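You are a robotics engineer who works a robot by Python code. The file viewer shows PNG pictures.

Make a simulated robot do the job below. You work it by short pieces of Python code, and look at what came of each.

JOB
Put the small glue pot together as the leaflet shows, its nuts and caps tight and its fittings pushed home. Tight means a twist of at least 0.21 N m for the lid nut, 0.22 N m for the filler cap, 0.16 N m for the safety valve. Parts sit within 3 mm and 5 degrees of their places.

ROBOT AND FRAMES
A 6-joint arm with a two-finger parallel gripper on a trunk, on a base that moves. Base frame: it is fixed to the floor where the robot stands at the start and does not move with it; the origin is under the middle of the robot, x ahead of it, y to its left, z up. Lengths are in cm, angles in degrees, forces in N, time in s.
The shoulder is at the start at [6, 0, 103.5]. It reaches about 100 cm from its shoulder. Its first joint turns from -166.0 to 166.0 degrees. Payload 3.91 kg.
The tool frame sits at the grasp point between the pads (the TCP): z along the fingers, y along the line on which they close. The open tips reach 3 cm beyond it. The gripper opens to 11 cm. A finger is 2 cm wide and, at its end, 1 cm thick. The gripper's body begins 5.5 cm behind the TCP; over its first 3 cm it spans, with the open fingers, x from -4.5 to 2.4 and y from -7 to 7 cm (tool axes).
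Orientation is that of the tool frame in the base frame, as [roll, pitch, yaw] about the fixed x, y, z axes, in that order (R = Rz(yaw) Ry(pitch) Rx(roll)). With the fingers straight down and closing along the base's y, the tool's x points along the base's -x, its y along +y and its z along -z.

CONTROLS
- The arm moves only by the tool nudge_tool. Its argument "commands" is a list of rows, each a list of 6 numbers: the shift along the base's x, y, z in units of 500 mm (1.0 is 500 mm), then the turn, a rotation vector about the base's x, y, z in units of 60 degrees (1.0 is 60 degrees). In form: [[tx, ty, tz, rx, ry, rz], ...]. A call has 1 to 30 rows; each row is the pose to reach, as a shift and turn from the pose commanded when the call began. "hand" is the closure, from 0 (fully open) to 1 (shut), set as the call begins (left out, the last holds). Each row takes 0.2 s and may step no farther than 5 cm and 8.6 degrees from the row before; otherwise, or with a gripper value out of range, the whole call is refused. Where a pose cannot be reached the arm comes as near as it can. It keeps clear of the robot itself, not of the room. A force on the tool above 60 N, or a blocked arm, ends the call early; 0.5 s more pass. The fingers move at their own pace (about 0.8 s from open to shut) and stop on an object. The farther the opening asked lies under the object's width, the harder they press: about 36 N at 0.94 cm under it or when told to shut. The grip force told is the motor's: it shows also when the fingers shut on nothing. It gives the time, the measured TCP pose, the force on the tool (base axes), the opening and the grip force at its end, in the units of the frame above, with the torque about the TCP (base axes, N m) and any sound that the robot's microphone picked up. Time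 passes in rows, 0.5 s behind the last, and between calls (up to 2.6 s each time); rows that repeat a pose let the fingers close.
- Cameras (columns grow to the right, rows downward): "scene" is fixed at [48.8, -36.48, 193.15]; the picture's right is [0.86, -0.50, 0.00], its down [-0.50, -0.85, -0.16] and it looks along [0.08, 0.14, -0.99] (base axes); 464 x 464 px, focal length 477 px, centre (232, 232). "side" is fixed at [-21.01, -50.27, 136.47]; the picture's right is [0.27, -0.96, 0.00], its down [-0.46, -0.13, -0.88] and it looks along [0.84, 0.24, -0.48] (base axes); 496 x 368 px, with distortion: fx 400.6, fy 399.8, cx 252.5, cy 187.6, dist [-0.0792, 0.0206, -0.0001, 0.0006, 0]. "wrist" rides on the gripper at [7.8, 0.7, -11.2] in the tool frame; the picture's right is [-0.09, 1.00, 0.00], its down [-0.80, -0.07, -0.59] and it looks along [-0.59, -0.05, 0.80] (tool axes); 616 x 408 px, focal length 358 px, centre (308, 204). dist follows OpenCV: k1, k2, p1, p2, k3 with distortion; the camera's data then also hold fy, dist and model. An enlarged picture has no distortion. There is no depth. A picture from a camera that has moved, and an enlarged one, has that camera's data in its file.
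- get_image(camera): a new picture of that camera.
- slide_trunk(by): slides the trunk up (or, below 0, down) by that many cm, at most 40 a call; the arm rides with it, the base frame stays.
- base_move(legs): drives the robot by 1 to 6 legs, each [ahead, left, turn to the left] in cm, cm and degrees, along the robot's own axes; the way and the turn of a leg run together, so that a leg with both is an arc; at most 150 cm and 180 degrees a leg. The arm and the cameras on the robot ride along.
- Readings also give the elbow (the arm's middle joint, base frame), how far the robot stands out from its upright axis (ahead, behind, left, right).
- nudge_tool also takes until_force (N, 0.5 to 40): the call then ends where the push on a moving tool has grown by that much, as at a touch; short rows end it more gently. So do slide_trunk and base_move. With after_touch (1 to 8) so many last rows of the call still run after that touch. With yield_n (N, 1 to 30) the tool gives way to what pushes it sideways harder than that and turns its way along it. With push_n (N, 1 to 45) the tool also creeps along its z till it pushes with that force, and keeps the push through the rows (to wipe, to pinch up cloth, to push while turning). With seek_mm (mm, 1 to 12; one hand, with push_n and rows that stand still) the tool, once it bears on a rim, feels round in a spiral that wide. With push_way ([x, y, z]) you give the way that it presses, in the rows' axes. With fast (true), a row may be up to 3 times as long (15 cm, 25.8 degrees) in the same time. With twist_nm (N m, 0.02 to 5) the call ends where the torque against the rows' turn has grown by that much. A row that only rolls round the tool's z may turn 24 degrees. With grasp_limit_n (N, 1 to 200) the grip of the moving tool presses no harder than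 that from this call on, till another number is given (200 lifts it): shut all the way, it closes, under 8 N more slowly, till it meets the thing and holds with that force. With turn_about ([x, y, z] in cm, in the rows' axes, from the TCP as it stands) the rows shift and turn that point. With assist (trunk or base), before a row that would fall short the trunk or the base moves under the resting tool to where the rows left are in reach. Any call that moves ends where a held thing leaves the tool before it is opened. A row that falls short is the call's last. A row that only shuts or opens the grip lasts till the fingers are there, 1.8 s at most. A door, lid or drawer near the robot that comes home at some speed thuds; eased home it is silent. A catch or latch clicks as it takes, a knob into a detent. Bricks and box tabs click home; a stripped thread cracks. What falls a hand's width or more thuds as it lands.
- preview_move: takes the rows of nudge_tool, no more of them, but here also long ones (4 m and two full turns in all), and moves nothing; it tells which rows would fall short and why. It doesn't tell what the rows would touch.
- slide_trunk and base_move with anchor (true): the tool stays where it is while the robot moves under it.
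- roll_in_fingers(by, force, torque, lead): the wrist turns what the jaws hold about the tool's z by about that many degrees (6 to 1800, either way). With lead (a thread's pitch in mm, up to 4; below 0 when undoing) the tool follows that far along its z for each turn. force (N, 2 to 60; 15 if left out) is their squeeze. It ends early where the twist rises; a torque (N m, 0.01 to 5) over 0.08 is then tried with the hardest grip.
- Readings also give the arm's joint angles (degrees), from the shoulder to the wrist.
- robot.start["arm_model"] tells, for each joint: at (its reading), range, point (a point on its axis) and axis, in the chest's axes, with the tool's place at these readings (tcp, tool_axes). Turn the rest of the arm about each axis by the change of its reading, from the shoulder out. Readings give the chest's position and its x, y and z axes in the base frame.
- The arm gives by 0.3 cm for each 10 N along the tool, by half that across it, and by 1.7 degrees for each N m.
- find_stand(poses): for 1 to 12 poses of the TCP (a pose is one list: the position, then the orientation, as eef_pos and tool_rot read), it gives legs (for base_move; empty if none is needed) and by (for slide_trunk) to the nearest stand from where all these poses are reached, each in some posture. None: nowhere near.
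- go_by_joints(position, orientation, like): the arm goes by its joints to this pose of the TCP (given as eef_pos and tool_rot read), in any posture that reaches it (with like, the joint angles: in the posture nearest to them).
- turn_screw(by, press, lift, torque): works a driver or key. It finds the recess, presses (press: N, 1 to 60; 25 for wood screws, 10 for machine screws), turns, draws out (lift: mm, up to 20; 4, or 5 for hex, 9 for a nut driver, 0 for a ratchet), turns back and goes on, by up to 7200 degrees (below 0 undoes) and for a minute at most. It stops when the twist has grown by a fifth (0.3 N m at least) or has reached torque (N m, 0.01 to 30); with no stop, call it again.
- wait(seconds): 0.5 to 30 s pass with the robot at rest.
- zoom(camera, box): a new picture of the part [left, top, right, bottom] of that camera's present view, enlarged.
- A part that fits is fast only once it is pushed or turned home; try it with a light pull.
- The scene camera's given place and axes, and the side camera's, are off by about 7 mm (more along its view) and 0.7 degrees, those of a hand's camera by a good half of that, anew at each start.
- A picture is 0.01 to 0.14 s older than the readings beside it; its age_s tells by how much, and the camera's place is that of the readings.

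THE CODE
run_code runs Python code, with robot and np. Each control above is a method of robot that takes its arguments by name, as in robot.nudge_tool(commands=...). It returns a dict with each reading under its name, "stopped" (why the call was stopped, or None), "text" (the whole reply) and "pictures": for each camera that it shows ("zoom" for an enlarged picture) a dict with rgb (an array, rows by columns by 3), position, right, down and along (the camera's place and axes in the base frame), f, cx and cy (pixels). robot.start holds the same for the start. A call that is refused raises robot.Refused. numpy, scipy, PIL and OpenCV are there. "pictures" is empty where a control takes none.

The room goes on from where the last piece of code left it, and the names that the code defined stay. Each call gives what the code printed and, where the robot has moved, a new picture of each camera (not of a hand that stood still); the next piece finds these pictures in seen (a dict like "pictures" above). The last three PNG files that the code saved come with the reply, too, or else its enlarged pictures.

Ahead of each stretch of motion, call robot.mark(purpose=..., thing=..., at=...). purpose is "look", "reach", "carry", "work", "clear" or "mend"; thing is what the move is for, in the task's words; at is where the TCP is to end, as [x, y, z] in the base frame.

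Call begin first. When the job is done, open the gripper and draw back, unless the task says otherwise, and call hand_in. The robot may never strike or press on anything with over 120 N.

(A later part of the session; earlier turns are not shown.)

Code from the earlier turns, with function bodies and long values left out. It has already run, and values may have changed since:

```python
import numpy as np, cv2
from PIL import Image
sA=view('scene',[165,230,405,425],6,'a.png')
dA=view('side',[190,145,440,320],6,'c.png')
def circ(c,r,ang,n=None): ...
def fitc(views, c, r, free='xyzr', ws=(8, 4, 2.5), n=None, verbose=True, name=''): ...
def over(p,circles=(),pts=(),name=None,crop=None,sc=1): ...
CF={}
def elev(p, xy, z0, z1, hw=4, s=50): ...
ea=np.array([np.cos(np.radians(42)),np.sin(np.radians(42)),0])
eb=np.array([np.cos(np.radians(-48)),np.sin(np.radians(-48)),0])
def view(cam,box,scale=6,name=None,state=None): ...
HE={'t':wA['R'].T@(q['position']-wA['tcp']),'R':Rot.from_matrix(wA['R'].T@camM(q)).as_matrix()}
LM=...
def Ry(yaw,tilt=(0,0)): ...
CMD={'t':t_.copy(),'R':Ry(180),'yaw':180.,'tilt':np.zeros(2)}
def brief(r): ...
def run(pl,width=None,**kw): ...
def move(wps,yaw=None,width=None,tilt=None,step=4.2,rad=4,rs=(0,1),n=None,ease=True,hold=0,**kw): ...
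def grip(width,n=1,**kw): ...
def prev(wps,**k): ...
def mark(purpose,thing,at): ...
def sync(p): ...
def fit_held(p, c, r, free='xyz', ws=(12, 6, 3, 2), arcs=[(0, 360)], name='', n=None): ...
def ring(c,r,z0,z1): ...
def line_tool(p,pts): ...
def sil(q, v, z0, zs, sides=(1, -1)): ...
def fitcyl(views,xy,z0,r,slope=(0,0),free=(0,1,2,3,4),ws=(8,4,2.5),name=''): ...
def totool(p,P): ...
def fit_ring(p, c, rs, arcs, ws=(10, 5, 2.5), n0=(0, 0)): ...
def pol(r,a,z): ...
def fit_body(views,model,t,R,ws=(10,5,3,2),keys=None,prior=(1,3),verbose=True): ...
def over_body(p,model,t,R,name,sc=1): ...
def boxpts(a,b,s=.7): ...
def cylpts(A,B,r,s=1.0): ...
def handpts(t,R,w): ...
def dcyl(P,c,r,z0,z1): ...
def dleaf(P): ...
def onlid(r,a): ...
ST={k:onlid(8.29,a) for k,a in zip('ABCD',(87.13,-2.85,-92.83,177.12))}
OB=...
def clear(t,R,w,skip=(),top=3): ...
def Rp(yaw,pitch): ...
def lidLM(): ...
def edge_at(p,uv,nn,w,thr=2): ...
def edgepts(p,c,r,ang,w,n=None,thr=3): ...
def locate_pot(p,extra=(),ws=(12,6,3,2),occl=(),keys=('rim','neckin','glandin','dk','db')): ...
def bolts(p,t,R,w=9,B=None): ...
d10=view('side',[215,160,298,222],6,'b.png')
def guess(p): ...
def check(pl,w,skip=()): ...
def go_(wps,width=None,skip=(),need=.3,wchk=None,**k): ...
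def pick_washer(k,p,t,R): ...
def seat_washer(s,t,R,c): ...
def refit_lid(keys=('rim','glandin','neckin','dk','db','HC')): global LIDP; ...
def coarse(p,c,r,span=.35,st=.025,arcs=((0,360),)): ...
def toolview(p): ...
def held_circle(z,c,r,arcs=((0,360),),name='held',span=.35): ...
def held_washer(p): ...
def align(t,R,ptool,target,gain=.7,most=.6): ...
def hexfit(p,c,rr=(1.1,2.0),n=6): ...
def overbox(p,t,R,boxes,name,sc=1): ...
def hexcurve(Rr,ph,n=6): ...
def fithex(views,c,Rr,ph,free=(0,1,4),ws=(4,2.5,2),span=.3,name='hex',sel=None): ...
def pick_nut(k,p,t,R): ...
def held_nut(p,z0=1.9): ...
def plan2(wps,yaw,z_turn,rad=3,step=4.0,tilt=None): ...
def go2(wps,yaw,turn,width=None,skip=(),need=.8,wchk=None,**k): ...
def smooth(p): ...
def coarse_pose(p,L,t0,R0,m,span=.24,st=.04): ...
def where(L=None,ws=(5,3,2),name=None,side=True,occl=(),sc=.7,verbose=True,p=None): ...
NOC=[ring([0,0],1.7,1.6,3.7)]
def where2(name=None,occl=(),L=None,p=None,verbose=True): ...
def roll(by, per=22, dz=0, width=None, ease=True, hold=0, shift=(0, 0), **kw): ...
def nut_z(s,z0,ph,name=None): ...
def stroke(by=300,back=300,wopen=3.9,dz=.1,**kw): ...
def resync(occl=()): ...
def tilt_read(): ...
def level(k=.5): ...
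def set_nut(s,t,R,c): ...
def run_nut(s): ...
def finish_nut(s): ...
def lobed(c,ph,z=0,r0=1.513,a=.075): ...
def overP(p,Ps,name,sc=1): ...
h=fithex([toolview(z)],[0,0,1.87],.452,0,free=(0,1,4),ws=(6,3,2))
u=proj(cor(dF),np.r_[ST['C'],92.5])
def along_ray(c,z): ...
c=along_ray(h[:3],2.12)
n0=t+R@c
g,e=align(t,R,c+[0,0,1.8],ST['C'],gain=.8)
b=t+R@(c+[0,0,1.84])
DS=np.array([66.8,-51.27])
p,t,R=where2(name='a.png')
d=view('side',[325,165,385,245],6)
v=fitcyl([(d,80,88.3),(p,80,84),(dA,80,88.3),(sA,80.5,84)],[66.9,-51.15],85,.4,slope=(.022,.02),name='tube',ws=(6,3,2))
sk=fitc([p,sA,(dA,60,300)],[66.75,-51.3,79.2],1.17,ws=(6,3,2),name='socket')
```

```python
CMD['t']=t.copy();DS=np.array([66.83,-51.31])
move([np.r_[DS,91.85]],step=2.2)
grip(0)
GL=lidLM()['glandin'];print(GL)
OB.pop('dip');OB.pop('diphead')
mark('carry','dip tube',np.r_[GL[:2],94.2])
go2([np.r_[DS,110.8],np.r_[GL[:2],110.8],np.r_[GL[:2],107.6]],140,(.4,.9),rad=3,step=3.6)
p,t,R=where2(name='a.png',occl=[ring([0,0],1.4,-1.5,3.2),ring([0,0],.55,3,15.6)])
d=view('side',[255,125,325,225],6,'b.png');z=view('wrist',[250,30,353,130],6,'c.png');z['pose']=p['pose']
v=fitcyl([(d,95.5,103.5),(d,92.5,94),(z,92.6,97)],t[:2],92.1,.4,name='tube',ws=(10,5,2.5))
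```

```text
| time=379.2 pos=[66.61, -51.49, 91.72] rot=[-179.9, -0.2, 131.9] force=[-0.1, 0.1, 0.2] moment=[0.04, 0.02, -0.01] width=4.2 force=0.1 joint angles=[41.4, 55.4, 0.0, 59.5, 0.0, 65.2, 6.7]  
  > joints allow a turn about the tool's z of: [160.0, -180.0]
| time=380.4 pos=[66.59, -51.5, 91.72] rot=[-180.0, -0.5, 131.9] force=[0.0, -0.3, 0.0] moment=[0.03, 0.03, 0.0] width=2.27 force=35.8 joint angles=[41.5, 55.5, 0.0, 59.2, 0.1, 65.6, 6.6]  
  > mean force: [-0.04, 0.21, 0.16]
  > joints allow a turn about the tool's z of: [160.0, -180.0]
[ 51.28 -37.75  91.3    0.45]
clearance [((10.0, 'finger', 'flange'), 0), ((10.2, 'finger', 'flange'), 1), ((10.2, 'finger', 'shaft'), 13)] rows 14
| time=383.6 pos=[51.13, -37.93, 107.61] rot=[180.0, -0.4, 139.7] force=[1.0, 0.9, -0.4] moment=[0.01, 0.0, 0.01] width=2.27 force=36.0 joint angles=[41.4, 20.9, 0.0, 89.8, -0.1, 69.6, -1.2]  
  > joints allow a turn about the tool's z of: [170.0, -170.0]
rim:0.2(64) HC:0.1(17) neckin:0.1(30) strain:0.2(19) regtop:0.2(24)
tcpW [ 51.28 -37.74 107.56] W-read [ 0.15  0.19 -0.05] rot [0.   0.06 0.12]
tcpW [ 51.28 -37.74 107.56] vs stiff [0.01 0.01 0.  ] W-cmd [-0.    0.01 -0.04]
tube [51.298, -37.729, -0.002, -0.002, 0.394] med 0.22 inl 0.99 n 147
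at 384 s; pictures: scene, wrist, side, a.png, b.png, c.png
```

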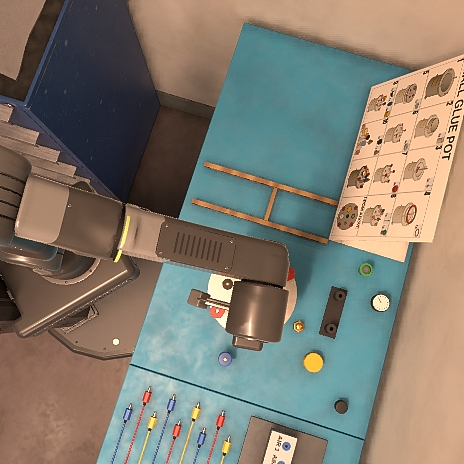

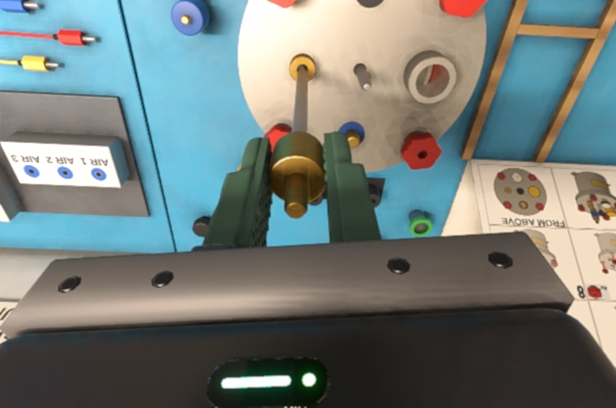

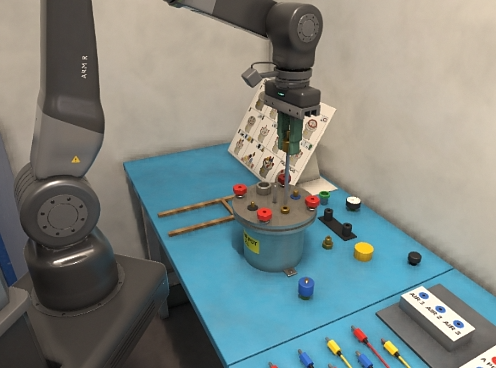

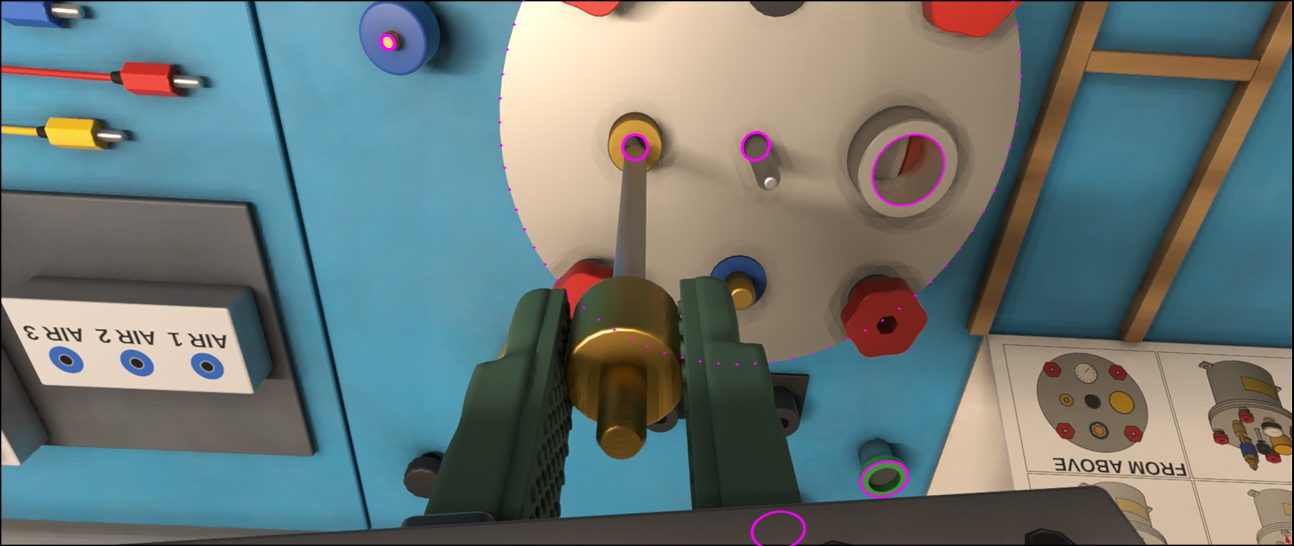

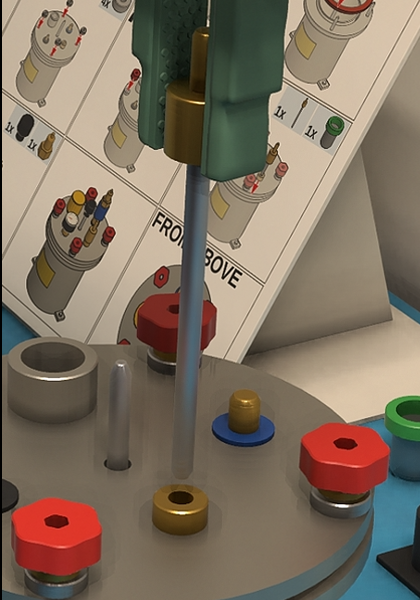

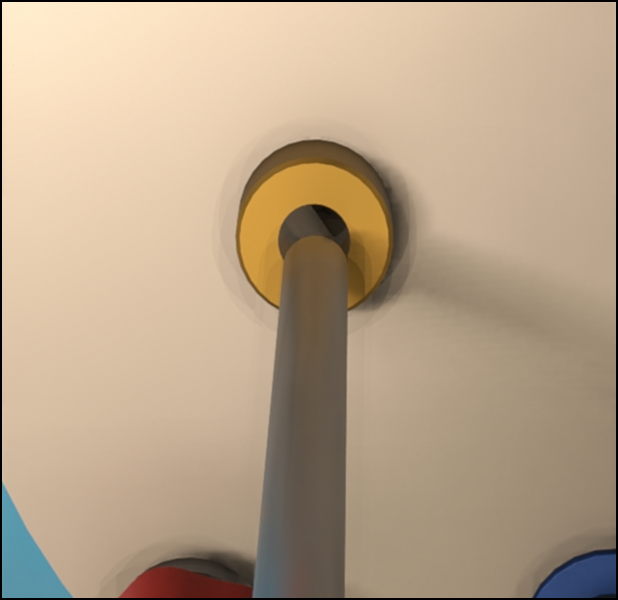

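```python
CMD['t']=t.copy();g=t[:2]+[-.01,-.015]
r=move([np.r_[g,105.5]],n=5,ease=False,until_force=5)
if not r['stopped']:
    r=move([np.r_[g,93.8]],n=22,ease=False,until_force=6)
p,t,R=where2(occl=[ring([0,0],1.4,-1.5,3.2)])
d=view('side',[255,170,325,225],6);Image.fromarray(cv2.resize(d['rgb'],None,fx=2,fy=2,interpolation=cv2.INTER_CUBIC)).save('a.png')
```

```text
| time=385.1 pos=[51.05, -37.97, 105.44] rot=[180.0, -0.3, 139.7] force=[0.4, 0.6, -0.5] moment=[0.0, 0.01, 0.01] width=2.27 force=35.9 joint angles=[41.5, 22.3, 0.0, 91.7, 0.0, 66.3, -1.3]  
  > joints allow a turn about the tool's z of: [170.0, -170.0]
| time=390.5 pos=[51.05, -37.89, 94.07] rot=[180.0, -0.3, 139.7] force=[1.2, 2.1, -1.6] moment=[0.0, 0.03, 0.04] width=2.27 force=35.7 joint angles=[41.5, 32.7, 0.0, 99.1, -0.1, 48.5, -1.2] STOP: stopped in row 22: the force on the tool changed by as much as was asked; the commanded pose now lies on the row's line, as far along as the tool got
  > joints allow a turn about the tool's z of: [170.0, -170.0]
  > heard: snap
  > stopped in row 22: the force on the tool changed by as much as was asked; the commanded pose now lies on the row's line, as far along as the tool got
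rim:0.4(41) HC:0.5(14) neckin:0.3(30) regtop:0.1(24)
tcpW [ 51.28 -37.75  94.23] W-read [0.23 0.14 0.16] rot [0.09 0.17 0.12]
tcpW [ 51.28 -37.75  94.23] vs stiff [ 0.02 -0.01 -0.  ] W-cmd [ 0.1  -0.01  0.04]
at 391 s; pictures: scene, wrist, side, a.png
```

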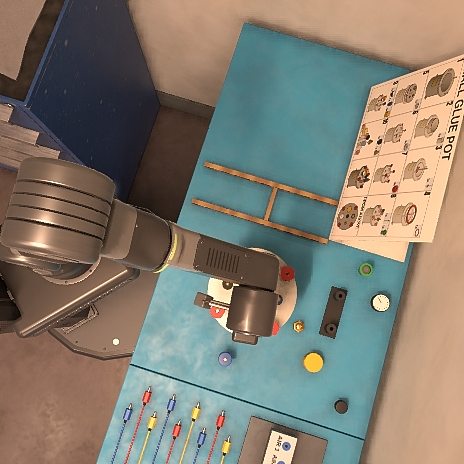

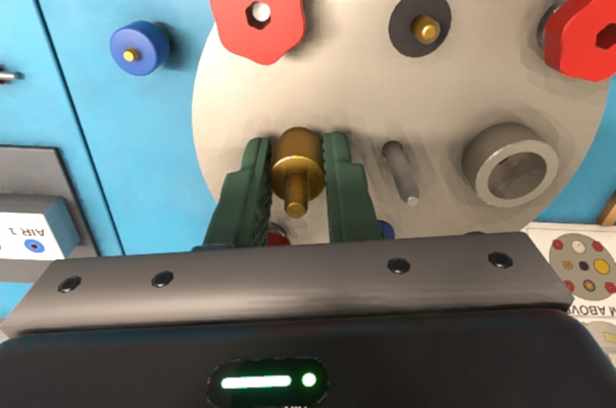

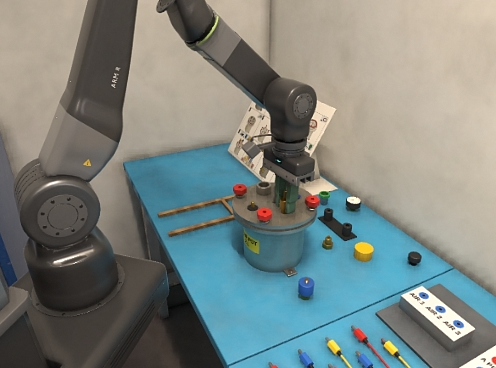

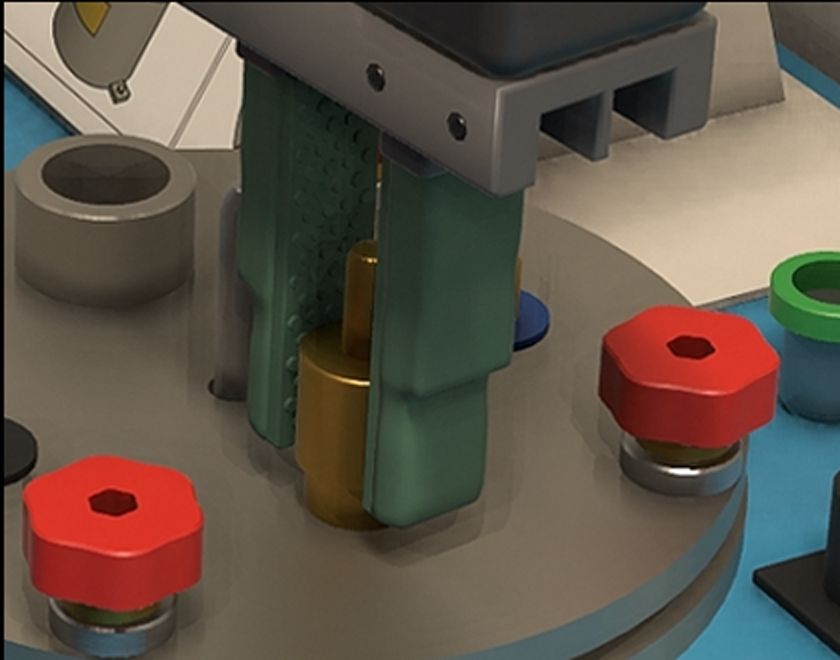

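```python
CMD['t']=t.copy();CMD.pop('lost',None)
mark('work','dip tube',t)
t0=CMD['t'].copy()
move([t0+[0,0,-.4]],n=3,ease=False,hold=2)
move([t0+[0,0,.15]],n=3,ease=False,hold=3)
p,t,R=where2(occl=[ring([0,0],1.4,-1.5,3.2)],verbose=False)
d=view('side',[255,170,325,225],6);Image.fromarray(cv2.resize(d['rgb'],None,fx=1.5,fy=1.5,interpolation=cv2.INTER_CUBIC)).save('a.png')
```

```text
| time=391.6 pos=[51.05, -37.89, 94.07] rot=[180.0, -0.3, 139.7] force=[1.7, 4.3, 7.1] moment=[0.03, 0.02, -0.02] width=2.27 force=35.7 joint angles=[41.5, 32.8, 0.0, 99.0, 0.0, 48.5, -1.4]  
  > mean force: [2.56, 4.16, 7.09]
  > joints allow a turn about the tool's z of: [170.0, -170.0]
| time=392.9 pos=[51.05, -37.89, 94.07] rot=[180.0, -0.4, 139.8] force=[2.1, 2.9, -5.6] moment=[-0.03, -0.05, -0.02] width=2.27 force=35.8 joint angles=[41.5, 32.7, 0.0, 99.1, 0.0, 48.5, -1.3]  
  > mean force: [1.42, 1.95, -6.52]
  > joints allow a turn about the tool's z of: [170.0, -170.0]
tcpW [ 51.28 -37.76  94.23] vs stiff [ 0.01 -0.01  0.  ] W-cmd [ 0.   -0.   -0.15]
at 393 s; pictures: scene, wrist, side, a.png
```

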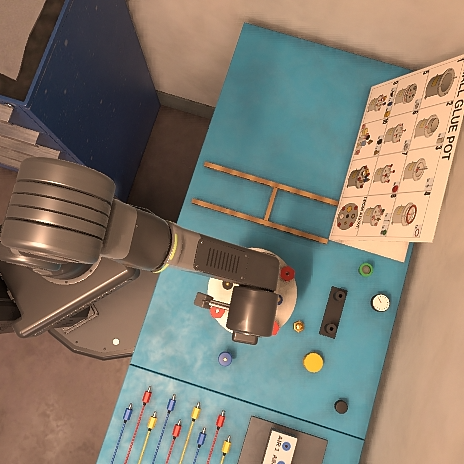

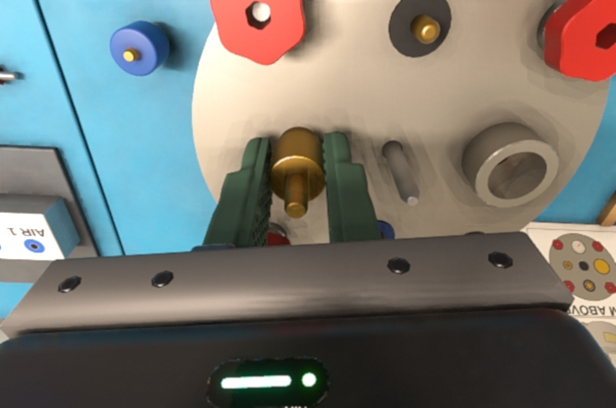

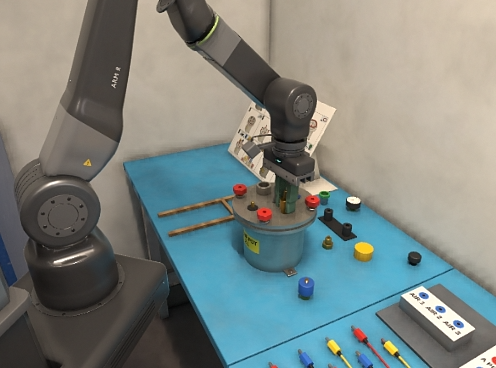

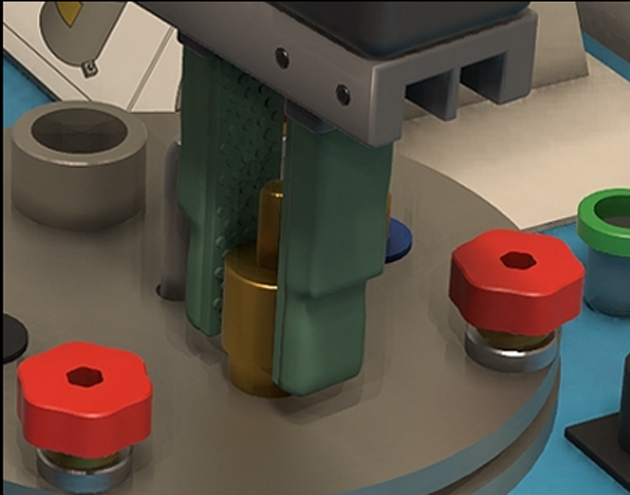

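```python
OB['diphead']=(GL[:2],1.2,91.3,93.5);OB['dipnip']=(GL[:2],.45,93.5,95.5)
OB['neck']=(lidLM()['neckin'][:2],1.75,90,92.3)
def tl(yaw,pitch): a=np.radians(yaw);return pitch*np.array([np.sin(a),-np.cos(a)])
def tcp_for(P,yaw,pitch,depth): return np.asarray(P,float)-Ry(yaw,tl(yaw,pitch))@[0,0,depth]
SP_=np.r_[CF['strain'][:2],79.1];GP=np.r_[CF['gauge'][:2],78.4]
res_=[]
for yaw in list(range(130,260,10))+list(range(0,80,10)):
    for pitch in(0,-8,-12,-16,-20,-25,8,12,16,20,25):
        if (yaw>100)!=(pitch<=0) and pitch!=0: continue
        c_,D=clear(tcp_for(SP_,yaw,pitch,2.7),Ry(yaw,tl(yaw,pitch)),4.2,skip=('strain',),top=2);res_.append((abs(pitch),-c_[0][0],yaw,pitch,c_,D))
res_.sort()
for pt in(0,8,12,16,20,25):
    for x in [x for x in res_ if x[0]==pt][:2]:print('strainer',x[2:])
res_=[]
for yaw in range(100,190,10):
    for pitch in(0,-8,-12,-16,-20):
        c_,D=clear(tcp_for(GP,yaw,pitch,2.0),Ry(yaw,tl(yaw,pitch)),5.2,skip=('strain','gauge'),top=2);res_.append((abs(pitch),-c_[0][0],yaw,pitch,c_,D))
res_.sort()
for pt in(0,8,12,16,20):
    for x in [x for x in res_ if x[0]==pt][:2]:print('gauge',x[2:])
Image.fromarray(np.hstack([elev(d10,CF['strain'],75,81,3,80) if False else elev(view('side',[305,185,345,215],6),CF['strain'],75,81,3,80),elev(view('side',[335,190,375,220],6),CF['gauge'],75,81,3,80)])).save('a.png')
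```

```text
strainer (220, 0, [(0.5, 'body', 'leaflet'), (1.3, 'wrist', 'leaflet')], 69.4)
strainer (230, 0, [(0.2, 'body', 'leaflet'), (1.3, 'wrist', 'leaflet')], 69.4)
strainer (220, -8, [(1.8, 'body', 'leaflet'), (1.9, 'fore', 'leaflet')], 68.6)
strainer (210, -8, [(1.4, 'body', 'leaflet'), (2.4, 'fore', 'leaflet')], 68.1)
strainer (210, -12, [(2.0, 'body', 'leaflet'), (2.6, 'fore', 'leaflet')], 67.4)
strainer (220, -12, [(1.9, 'fore', 'leaflet'), (2.5, 'body', 'leaflet')], 68.2)
strainer (210, -16, [(2.6, 'fore', 'leaflet'), (2.7, 'body', 'leaflet')], 66.9)
strainer (200, -16, [(2.3, 'body', 'leaflet'), (3.0, 'finger', 'leaflet')], 65.9)
strainer (210, -20, [(3.1, 'finger', 'gauge'), (3.4, 'fore', 'leaflet')], 66.3)
strainer (200, -20, [(3.0, 'finger', 'gauge'), (3.0, 'finger', 'leaflet')], 65.1)
strainer (230, -25, [(3.6, 'finger', 'gauge'), (3.7, 'finger', 'leaflet')], 69.2)
strainer (220, -25, [(3.1, 'finger', 'gauge'), (4.0, 'finger', 'leaflet')], 67.4)
gauge (120, 0, [(0.9, 'fore', 'leaflet'), (1.1, 'body', 'wall')], 73.5)
gauge (130, 0, [(0.9, 'fore', 'leaflet'), (1.2, 'wrist', 'wall')], 73.5)
gauge (150, -8, [(1.9, 'fore', 'leaflet'), (2.1, 'body', 'wall')], 70.4)
gauge (160, -8, [(1.8, 'body', 'wall'), (2.4, 'fore', 'leaflet')], 70.6)
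gauge (150, -12, [(2.4, 'fore', 'leaflet'), (2.7, 'body', 'wall')], 68.9)
gauge (160, -12, [(2.4, 'body', 'wall'), (3.2, 'fore', 'leaflet')], 69.1)
gauge (150, -16, [(3.2, 'fore', 'leaflet'), (3.3, 'body', 'wall')], 67.4)
gauge (160, -16, [(2.9, 'body', 'wall'), (3.3, 'finger', 'wall')], 67.7)
gauge (150, -20, [(3.8, 'finger', 'wall'), (3.9, 'body', 'wall')], 66.0)
gauge (140, -20, [(3.6, 'fore', 'leaflet'), (4.3, 'finger', 'wall')], 65.9)
at 393 s; pictures: a.png
```

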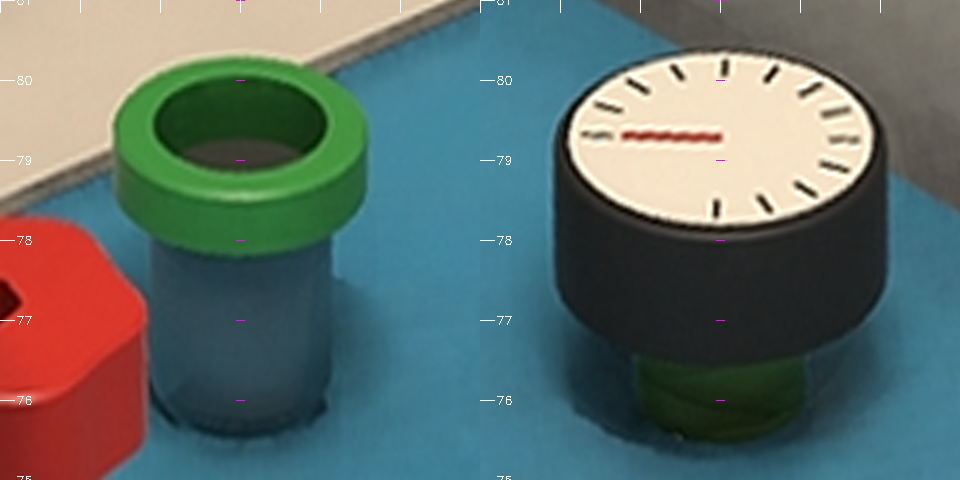

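```python
mark('clear','dip tube',t+[0,0,6])
grip(3.2)
YS,PS=212,-10;TS=tl(YS,PS);RS=Ry(YS,TS)
gS=tcp_for(np.r_[CF['strain'][:2],78.85],YS,PS,3.1);print(gS,clear(gS,RS,4.4,skip=('strain',)))
mark('reach','strainer',gS)
via=gS-2.5*ea-3*eb
go2([CMD['t']+[0,0,6.5],np.r_[via[:2],101],np.r_[via[:2]+(gS-via)[:2]*.5,89],gS+[0,0,2.2]],YS,(.12,.6),width=4.4,tilt=TS,skip=('strain','diphead','dipnip'),rad=4,need=.5,wchk=3.6)
p,t,R=where2(name='a.png')
s=view('scene',[320,200,440,320],5,'b.png');d=view('side',[270,100,390,230],5,'c.png')
```

```text
| time=394.8 pos=[51.02, -37.94, 94.05] rot=[180.0, -0.4, 139.8] force=[-0.5, -1.3, -0.8] moment=[-0.02, 0.05, 0.01] width=3.16 force=0.1 joint angles=[41.5, 32.8, 0.0, 99.0, 0.0, 48.5, -1.3]  
  > mean force: [0.24, 0.6, -0.36]
  > joints allow a turn about the tool's z of: [170.0, -170.0]
[ 80.8  -44.21  81.9 ] ([(1.9, 'body', 'leaflet'), (2.5, 'fore', 'leaflet'), (3.3, 'finger', 'gauge')], 67.8)
clearance [((0.9, 'finger', 'shaft'), 0), ((1.2, 'finger', 'shaft'), 1), ((2.0, 'body', 'leaflet'), 16)] rows 17
| time=399.0 pos=[80.61, -44.41, 83.87] rot=[179.8, 10.0, -148.4] force=[-0.3, -0.7, -1.2] moment=[-0.03, 0.02, -0.03] width=4.37 force=0.1 joint angles=[32.1, 66.9, 0.0, 48.0, 10.2, 61.1, -68.3]  
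  > joints allow a turn about the tool's z of: [240.0, -100.0]
gauge:0.1(34) strain:0.1(38)
tcpW [ 80.67 -44.32  84.  ] W-read [0.06 0.09 0.13] rot [-0.28  0.09 -0.08]
tcpW [ 80.67 -44.32  84.  ] vs stiff [ 0.01  0.02 -0.01] W-cmd [-0.14 -0.11 -0.1 ]
at 399 s; pictures: scene, wrist, side, a.png, b.png, c.png
```

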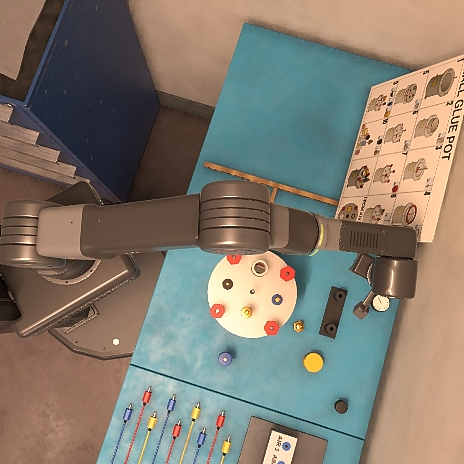

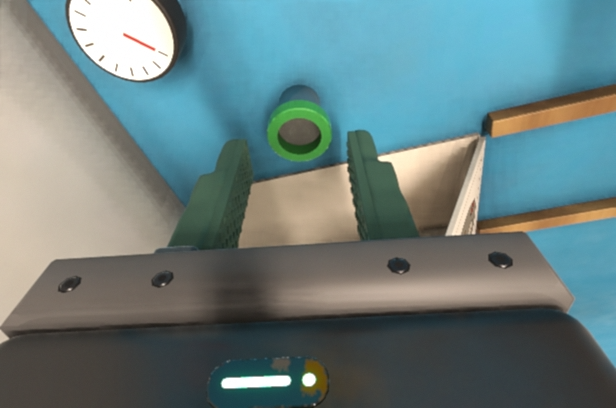

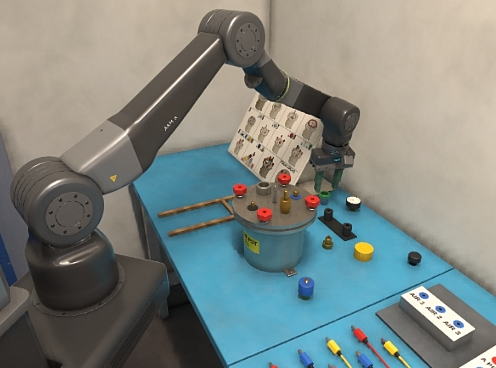

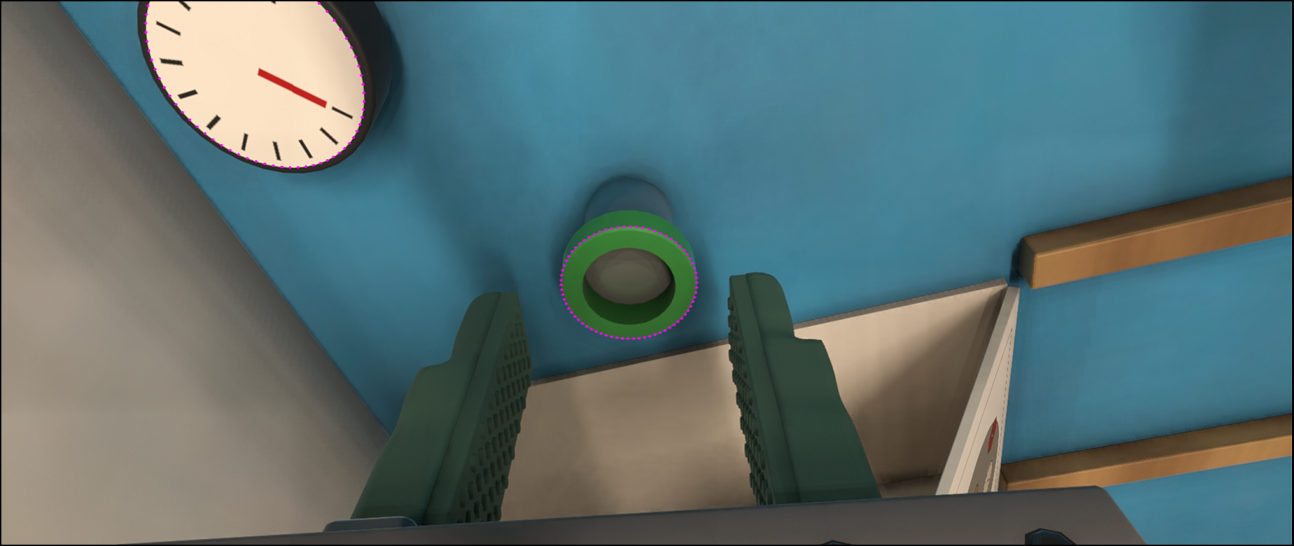

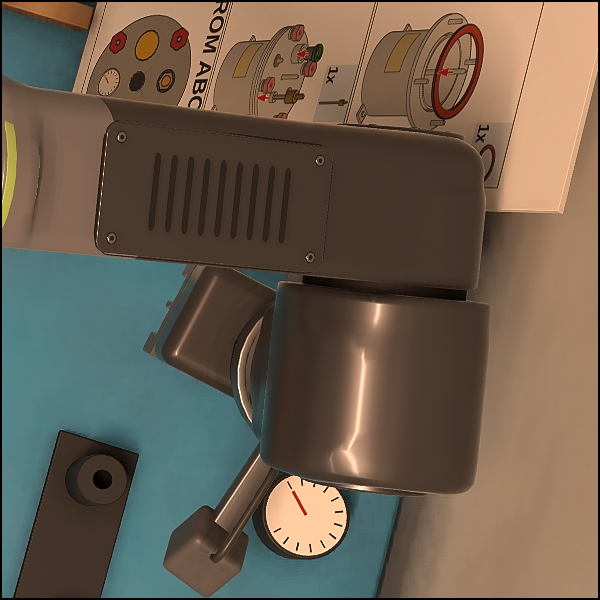

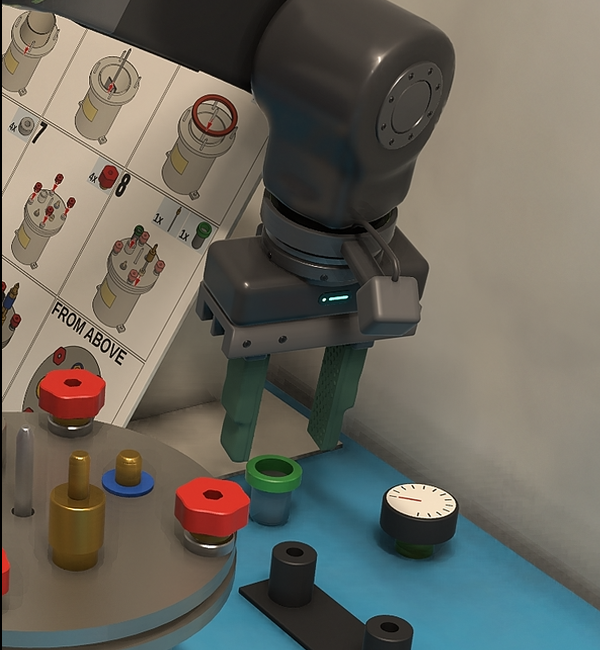

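```python
si=fitc([p,sA,dA],CF['strain'][:3],1.09,free='xyzr',ws=(4,2),name='strainer in')
CMD['t']=t.copy();g=t+.8*(gS-t);g[2]=gS[2]
r=move([g],n=5,until_force=4);assert not r['stopped']
grip(0,grasp_limit_n=20)
p,t,R=where2(L={'gauge':LM['gauge']},verbose=False)
z=view('wrist',[250,100,353,200],6);z['pose']=p['pose']
h=fitc([z],si[:3],si[3],free='xy',ws=(12,6,3),name='strainer now');cS=totool(p,h[:3]);print(cS)
LM.pop('strain');OB.pop('strain')
NKP=lidLM()['neckin']
gN=np.r_[NKP[:2],92.3+3.4+.7]-RS@cS;print(gN)
mark('carry','strainer',gN-[0,0,3.3])
go2([np.r_[(gS-.7*ea-1*eb)[:2],89],np.r_[(gS-3*ea-5*eb)[:2],101.5],np.r_[gN[:2],101.5],gN],YS,(.1,.9),rad=3.5,need=1.2,step=3.6)
p,t,R=where2(name='a.png',occl=[ring([0,0],1.8,2,6.2)]);z=view('wrist',[250,70,353,200],6);z['pose']=p['pose']
h=fitc([z],t+R@cS,si[3],free='xy',ws=(12,6,3),name='strainer top')
d=view('side',[235,150,305,215],6)
v=fitcyl([(d,93.5,95.2)],h[:2],94,1.14,free=(1,4),name='body',ws=(5,2.5));print('neck',NKP)
over(z,[h,NKP],name='b.png');over(d,[h,NKP,np.r_[h[:2],h[2]-3.4,1.1]],name='c.png',sc=2);
```

```text
strainer in [81.277, -43.924, 79.442, 1.089] med 0.06 inl 1.00 n 360
| time=400.4 pos=[80.78, -44.35, 81.93] rot=[179.8, 10.0, -148.4] force=[-0.1, 0.0, -0.3] moment=[-0.02, 0.03, 0.03] width=4.37 force=0.0 joint angles=[32.0, 68.6, 0.0, 47.9, 10.4, 59.6, -68.5]  
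  > joints allow a turn about the tool's z of: [240.0, -100.0]
| time=401.9 pos=[80.59, -44.38, 81.86] rot=[179.9, 10.1, -148.4] force=[-0.2, 0.0, 0.0] moment=[-0.01, -0.01, 0.02] width=3.03 force=18.0 joint angles=[32.1, 68.5, 0.0, 48.1, 10.5, 59.3, -68.7]  
  > mean force: [-0.03, 0.07, 0.11]
  > joints allow a turn about the tool's z of: [240.0, -100.0]
tcpW [ 80.68 -44.3   82.19] vs stiff [-0.01  0.01  0.02] W-cmd [-0.09 -0.07  0.29]
strainer now [81.367, -43.904, 79.442, 1.089] med 0.90 inl 0.52 n 89
[-0.3  -0.02  2.85]
[ 57.77 -31.67  99.15]
clearance [((2.0, 'body', 'leaflet'), 0), ((2.6, 'body', 'leaflet'), 1), ((3.4, 'body', 'leaflet'), 2)] rows 14
| time=405.1 pos=[57.59, -31.69, 99.21] rot=[179.9, 10.2, -148.4] force=[-0.3, 0.4, 0.1] moment=[0.02, -0.01, 0.02] width=3.03 force=17.6 joint angles=[34.2, 26.7, 0.0, 95.9, 11.4, 53.8, -72.3]  
  > joints allow a turn about the tool's z of: [240.0, -100.0]
rim:0.2(37) gauge:0.2(29)
tcpW [ 57.71 -31.75  99.34] W-read [ 0.12 -0.06  0.13] rot [-0.1   0.06 -0.05]
tcpW [ 57.71 -31.75  99.34] vs stiff [ 0.01  0.   -0.  ] W-cmd [-0.06 -0.08  0.19]
strainer top [58.394, -31.35, 96.589, 1.089] med 0.69 inl 0.60 n 81
body [58.394, -31.339, 0.0, 0.0, 1.139] med 0.06 inl 0.98 n 46
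neck [ 58.45 -31.27  92.31   1.24]
at 405 s; pictures: scene, wrist, side, a.png, b.png, c.png
```

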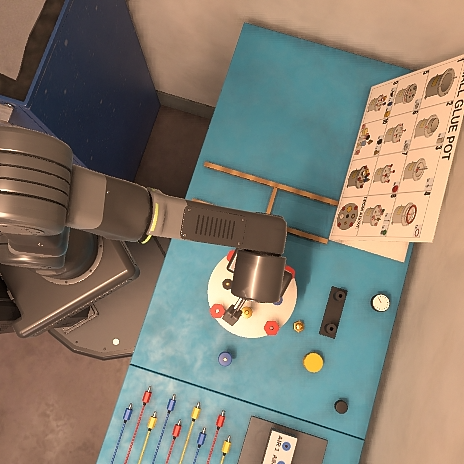

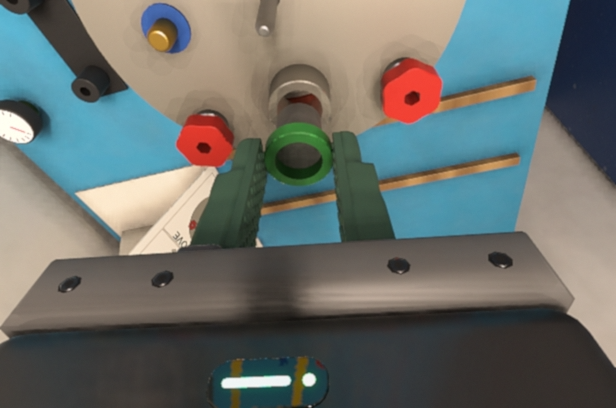

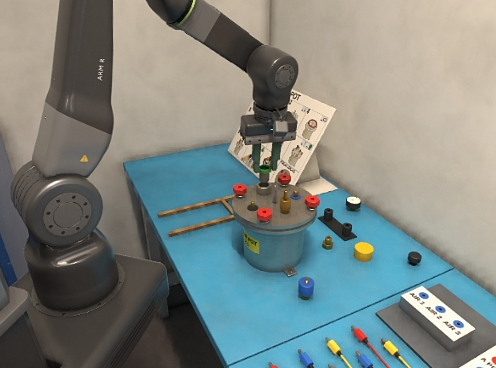

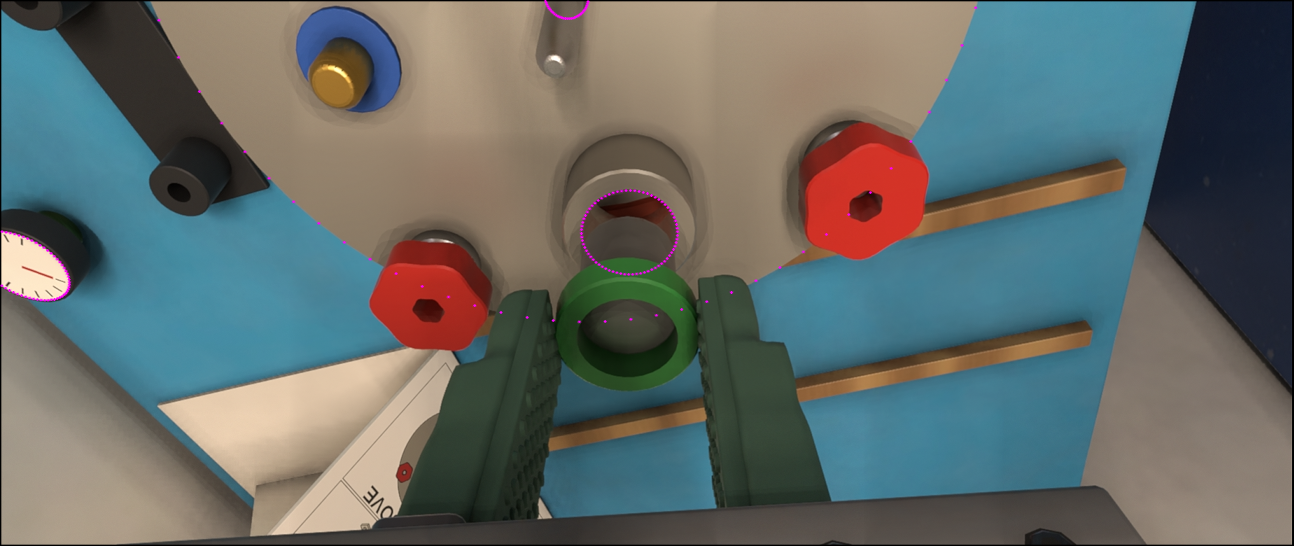

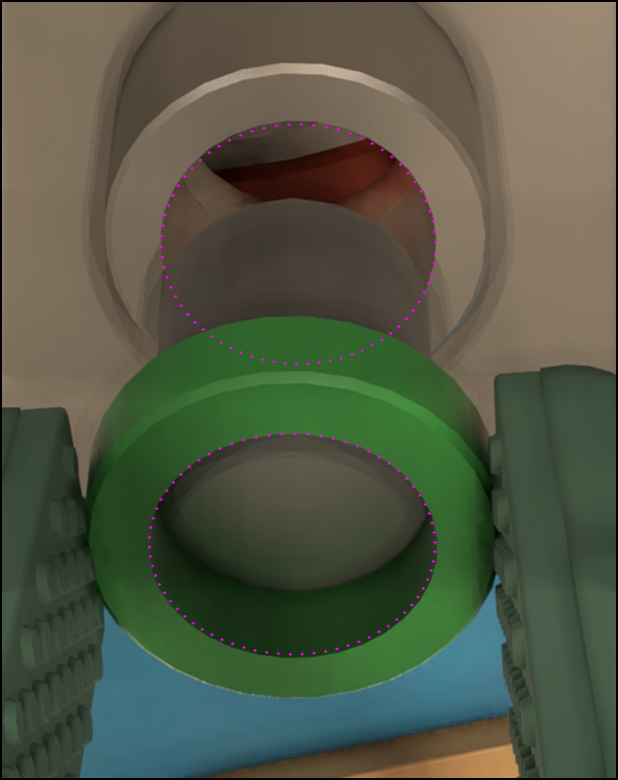

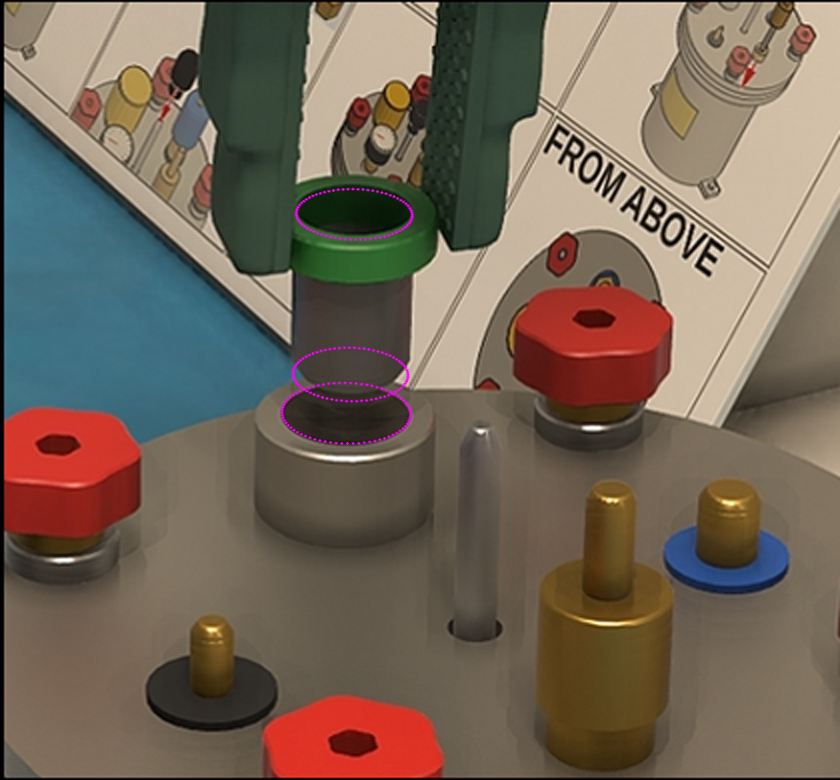

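```python
h=fitc([z,d],h[:3],si[3],free='xyz',ws=(4,2),name='strainer top');n_=fitc([(z,150,280)],NKP[:3],NKP[3],free='xy',ws=(6,3),name='neck')
e=n_[:2]-h[:2];print(e);assert np.linalg.norm(e)<.25
cS=totool(p,h[:3]);CMD['t']=t.copy();g=t[:2]+.8*e
r=move([np.r_[g,t[2]-.4],np.r_[g,t[2]-4.0]],n=12,rad=.15,ease=False,until_force=5)
p,t,R=where2(occl=[ring([0,0],1.8,2,4)]);print('top',t+R@cS)
d=view('side',[235,160,305,215],6);Image.fromarray(cv2.resize(d['rgb'],None,fx=2,fy=2,interpolation=cv2.INTER_CUBIC)).save('a.png')
```

```text
strainer top [58.298, -31.393, 96.736, 1.089] med 0.34 inl 0.97 n 239
neck [58.426, -31.288, 92.306, 1.237] med 0.15 inl 1.00 n 43
[0.13 0.1 ]
| time=408.3 pos=[57.75, -31.75, 95.55] rot=[179.9, 10.2, -148.4] force=[-0.4, 0.8, -0.1] moment=[0.07, -0.02, 0.0] width=3.03 force=17.4 joint angles=[34.2, 30.4, 0.0, 97.7, 12.4, 48.3, -73.8] STOP: stopped in row 12: the force on the tool changed by as much as was asked; the commanded pose now lies on the row's line, as far along as the tool got
  > joints allow a turn about the tool's z of: [240.0, -100.0]
  > stopped in row 12: the force on the tool changed by as much as was asked; the commanded pose now lies on the row's line, as far along as the tool got
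rim:0.2(39) HC:0.8(17) gauge:0.1(15)
tcpW [ 57.82 -31.72  95.7 ] W-read [0.07 0.03 0.15] rot [-0.18  0.11 -0.04]
tcpW [ 57.82 -31.72  95.7 ] vs stiff [ 0.01  0.01 -0.01] W-cmd [-0.06 -0.12  0.03]
top [ 58.41 -31.37  93.09]
at 408 s; pictures: scene, wrist, side, a.png
```

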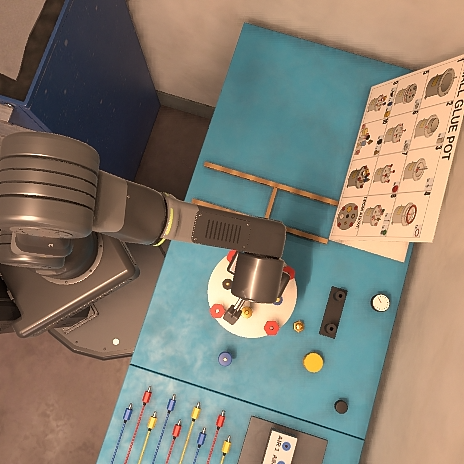

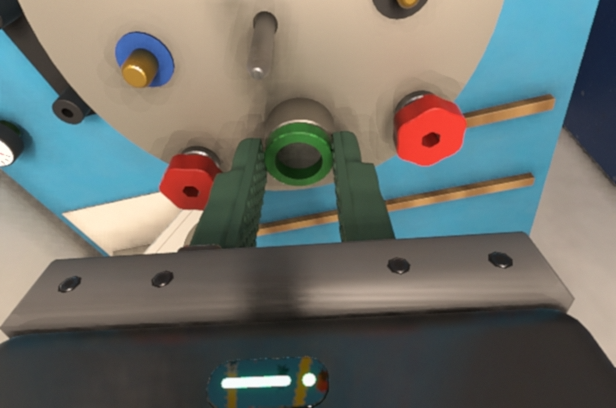

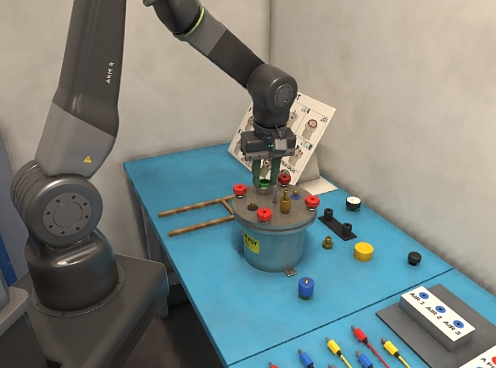

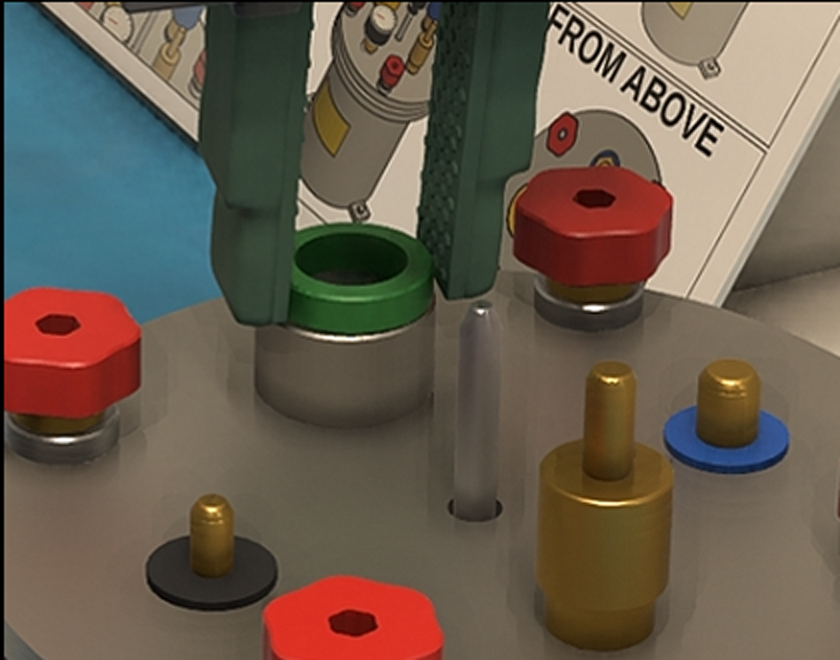

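```python
CMD['t']=t.copy();CMD.pop('lost',None)
mark('work','strainer',t)
move([t+[0,0,-.45]],n=3,ease=False,hold=2)
mark('clear','strainer',t+[0,0,5])
move([t+[0,0,-.05]],n=2,ease=False)
grip(3.8,grasp_limit_n=200)
OB['neck']=(NKP[:2],1.75,90,93.1)
KEYS=('rim','HC')
CP=np.array([59.15,-55.77])
mark('reach','filler cap',np.r_[CP,80.2])
go2([t+[0,0,5.5],np.r_[CP,101],np.r_[CP,82.8]],235,(.15,.6),width=6.0,tilt=(0,0),skip=('cap','neck'),rad=4,need=.5,wchk=4.4)
p,t,R=where2(name='a.png');print(clear(np.r_[CP,80.2],Ry(235),6,skip=('cap',)))
s=view('scene',[200,240,310,350],6,'b.png')
```

```text
| time=409.3 pos=[57.76, -31.74, 95.54] rot=[-180.0, 10.3, -148.4] force=[-0.8, 0.2, 12.5] moment=[0.08, 0.0, -0.04] width=3.03 force=17.4 joint angles=[34.2, 30.5, 0.0, 97.7, 12.4, 48.2, -73.8]  
  > mean force: [-0.59, -0.4, 12.09]
  > joints allow a turn about the tool's z of: [240.0, -100.0]
| time=410.0 pos=[57.76, -31.72, 95.54] rot=[-180.0, 10.2, -148.4] force=[0.4, -0.4, 0.6] moment=[0.02, 0.02, 0.01] width=3.03 force=17.9 joint angles=[34.1, 30.4, 0.0, 97.8, 12.3, 48.2, -73.7]  
  > joints allow a turn about the tool's z of: [240.0, -100.0]
| time=411.6 pos=[57.87, -31.73, 95.41] rot=[179.9, 10.2, -148.4] force=[0.0, 0.0, 0.6] moment=[0.04, 0.02, -0.02] width=3.83 force=0.1 joint angles=[34.0, 30.7, 0.0, 97.7, 12.4, 48.1, -73.6]  
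  > mean force: [0.05, 0.07, 0.38]
  > joints allow a turn about the tool's z of: [240.0, -100.0]
clearance [((1.4, 'finger', 'nutA'), 0), ((3.8, 'finger', 'nutA'), 1), ((3.9, 'finger', 'shaft'), 2)] rows 14
| time=414.8 pos=[59.2, -55.63, 82.49] rot=[-179.8, 0.1, -125.2] force=[0.2, 0.5, 0.7] moment=[0.01, 0.02, -0.03] width=6.03 force=0.0 joint angles=[48.9, 61.5, 0.0, 64.7, 0.0, 53.5, -103.8]  
  > joints allow a turn about the tool's z of: [270.0, -60.0]
Traceback (most recent call last):
  File "code85", line 13, in <module>
    p,t,R=where2(name='a.png');print(clear(np.r_[CP,80.2],Ry(235),6,skip=('cap',)))
          ~~~~~~^^^^^^^^^^^^^^
  File "code61", line 5, in where2
    t0=t.copy();locate(p,L,ws=(3,2),occl=[P@R.T+t for P in occl],prior=(.1,.15),verbose=verbose);t,R=tcpW(p)
                ~~~~~~^^^^^^^^^^^^^^^^^^^^^^^^^^^^^^^^^^^^^^^^^^^^^^^^^^^^^^^^^^^^^^^^^^^^^^^^^^
  File "code13", line 61, in locate
    P=np.vstack([e[1] for e in E]);e_=np.vstack([e[2] for e in E]);nn=np.vstack([e[3] for e in E])
ValueError: need at least one array to concatenate
at 415 s; pictures: scene, wrist, side, 1475_zoom.png, 1476_zoom.png, 1477_zoom.png
```

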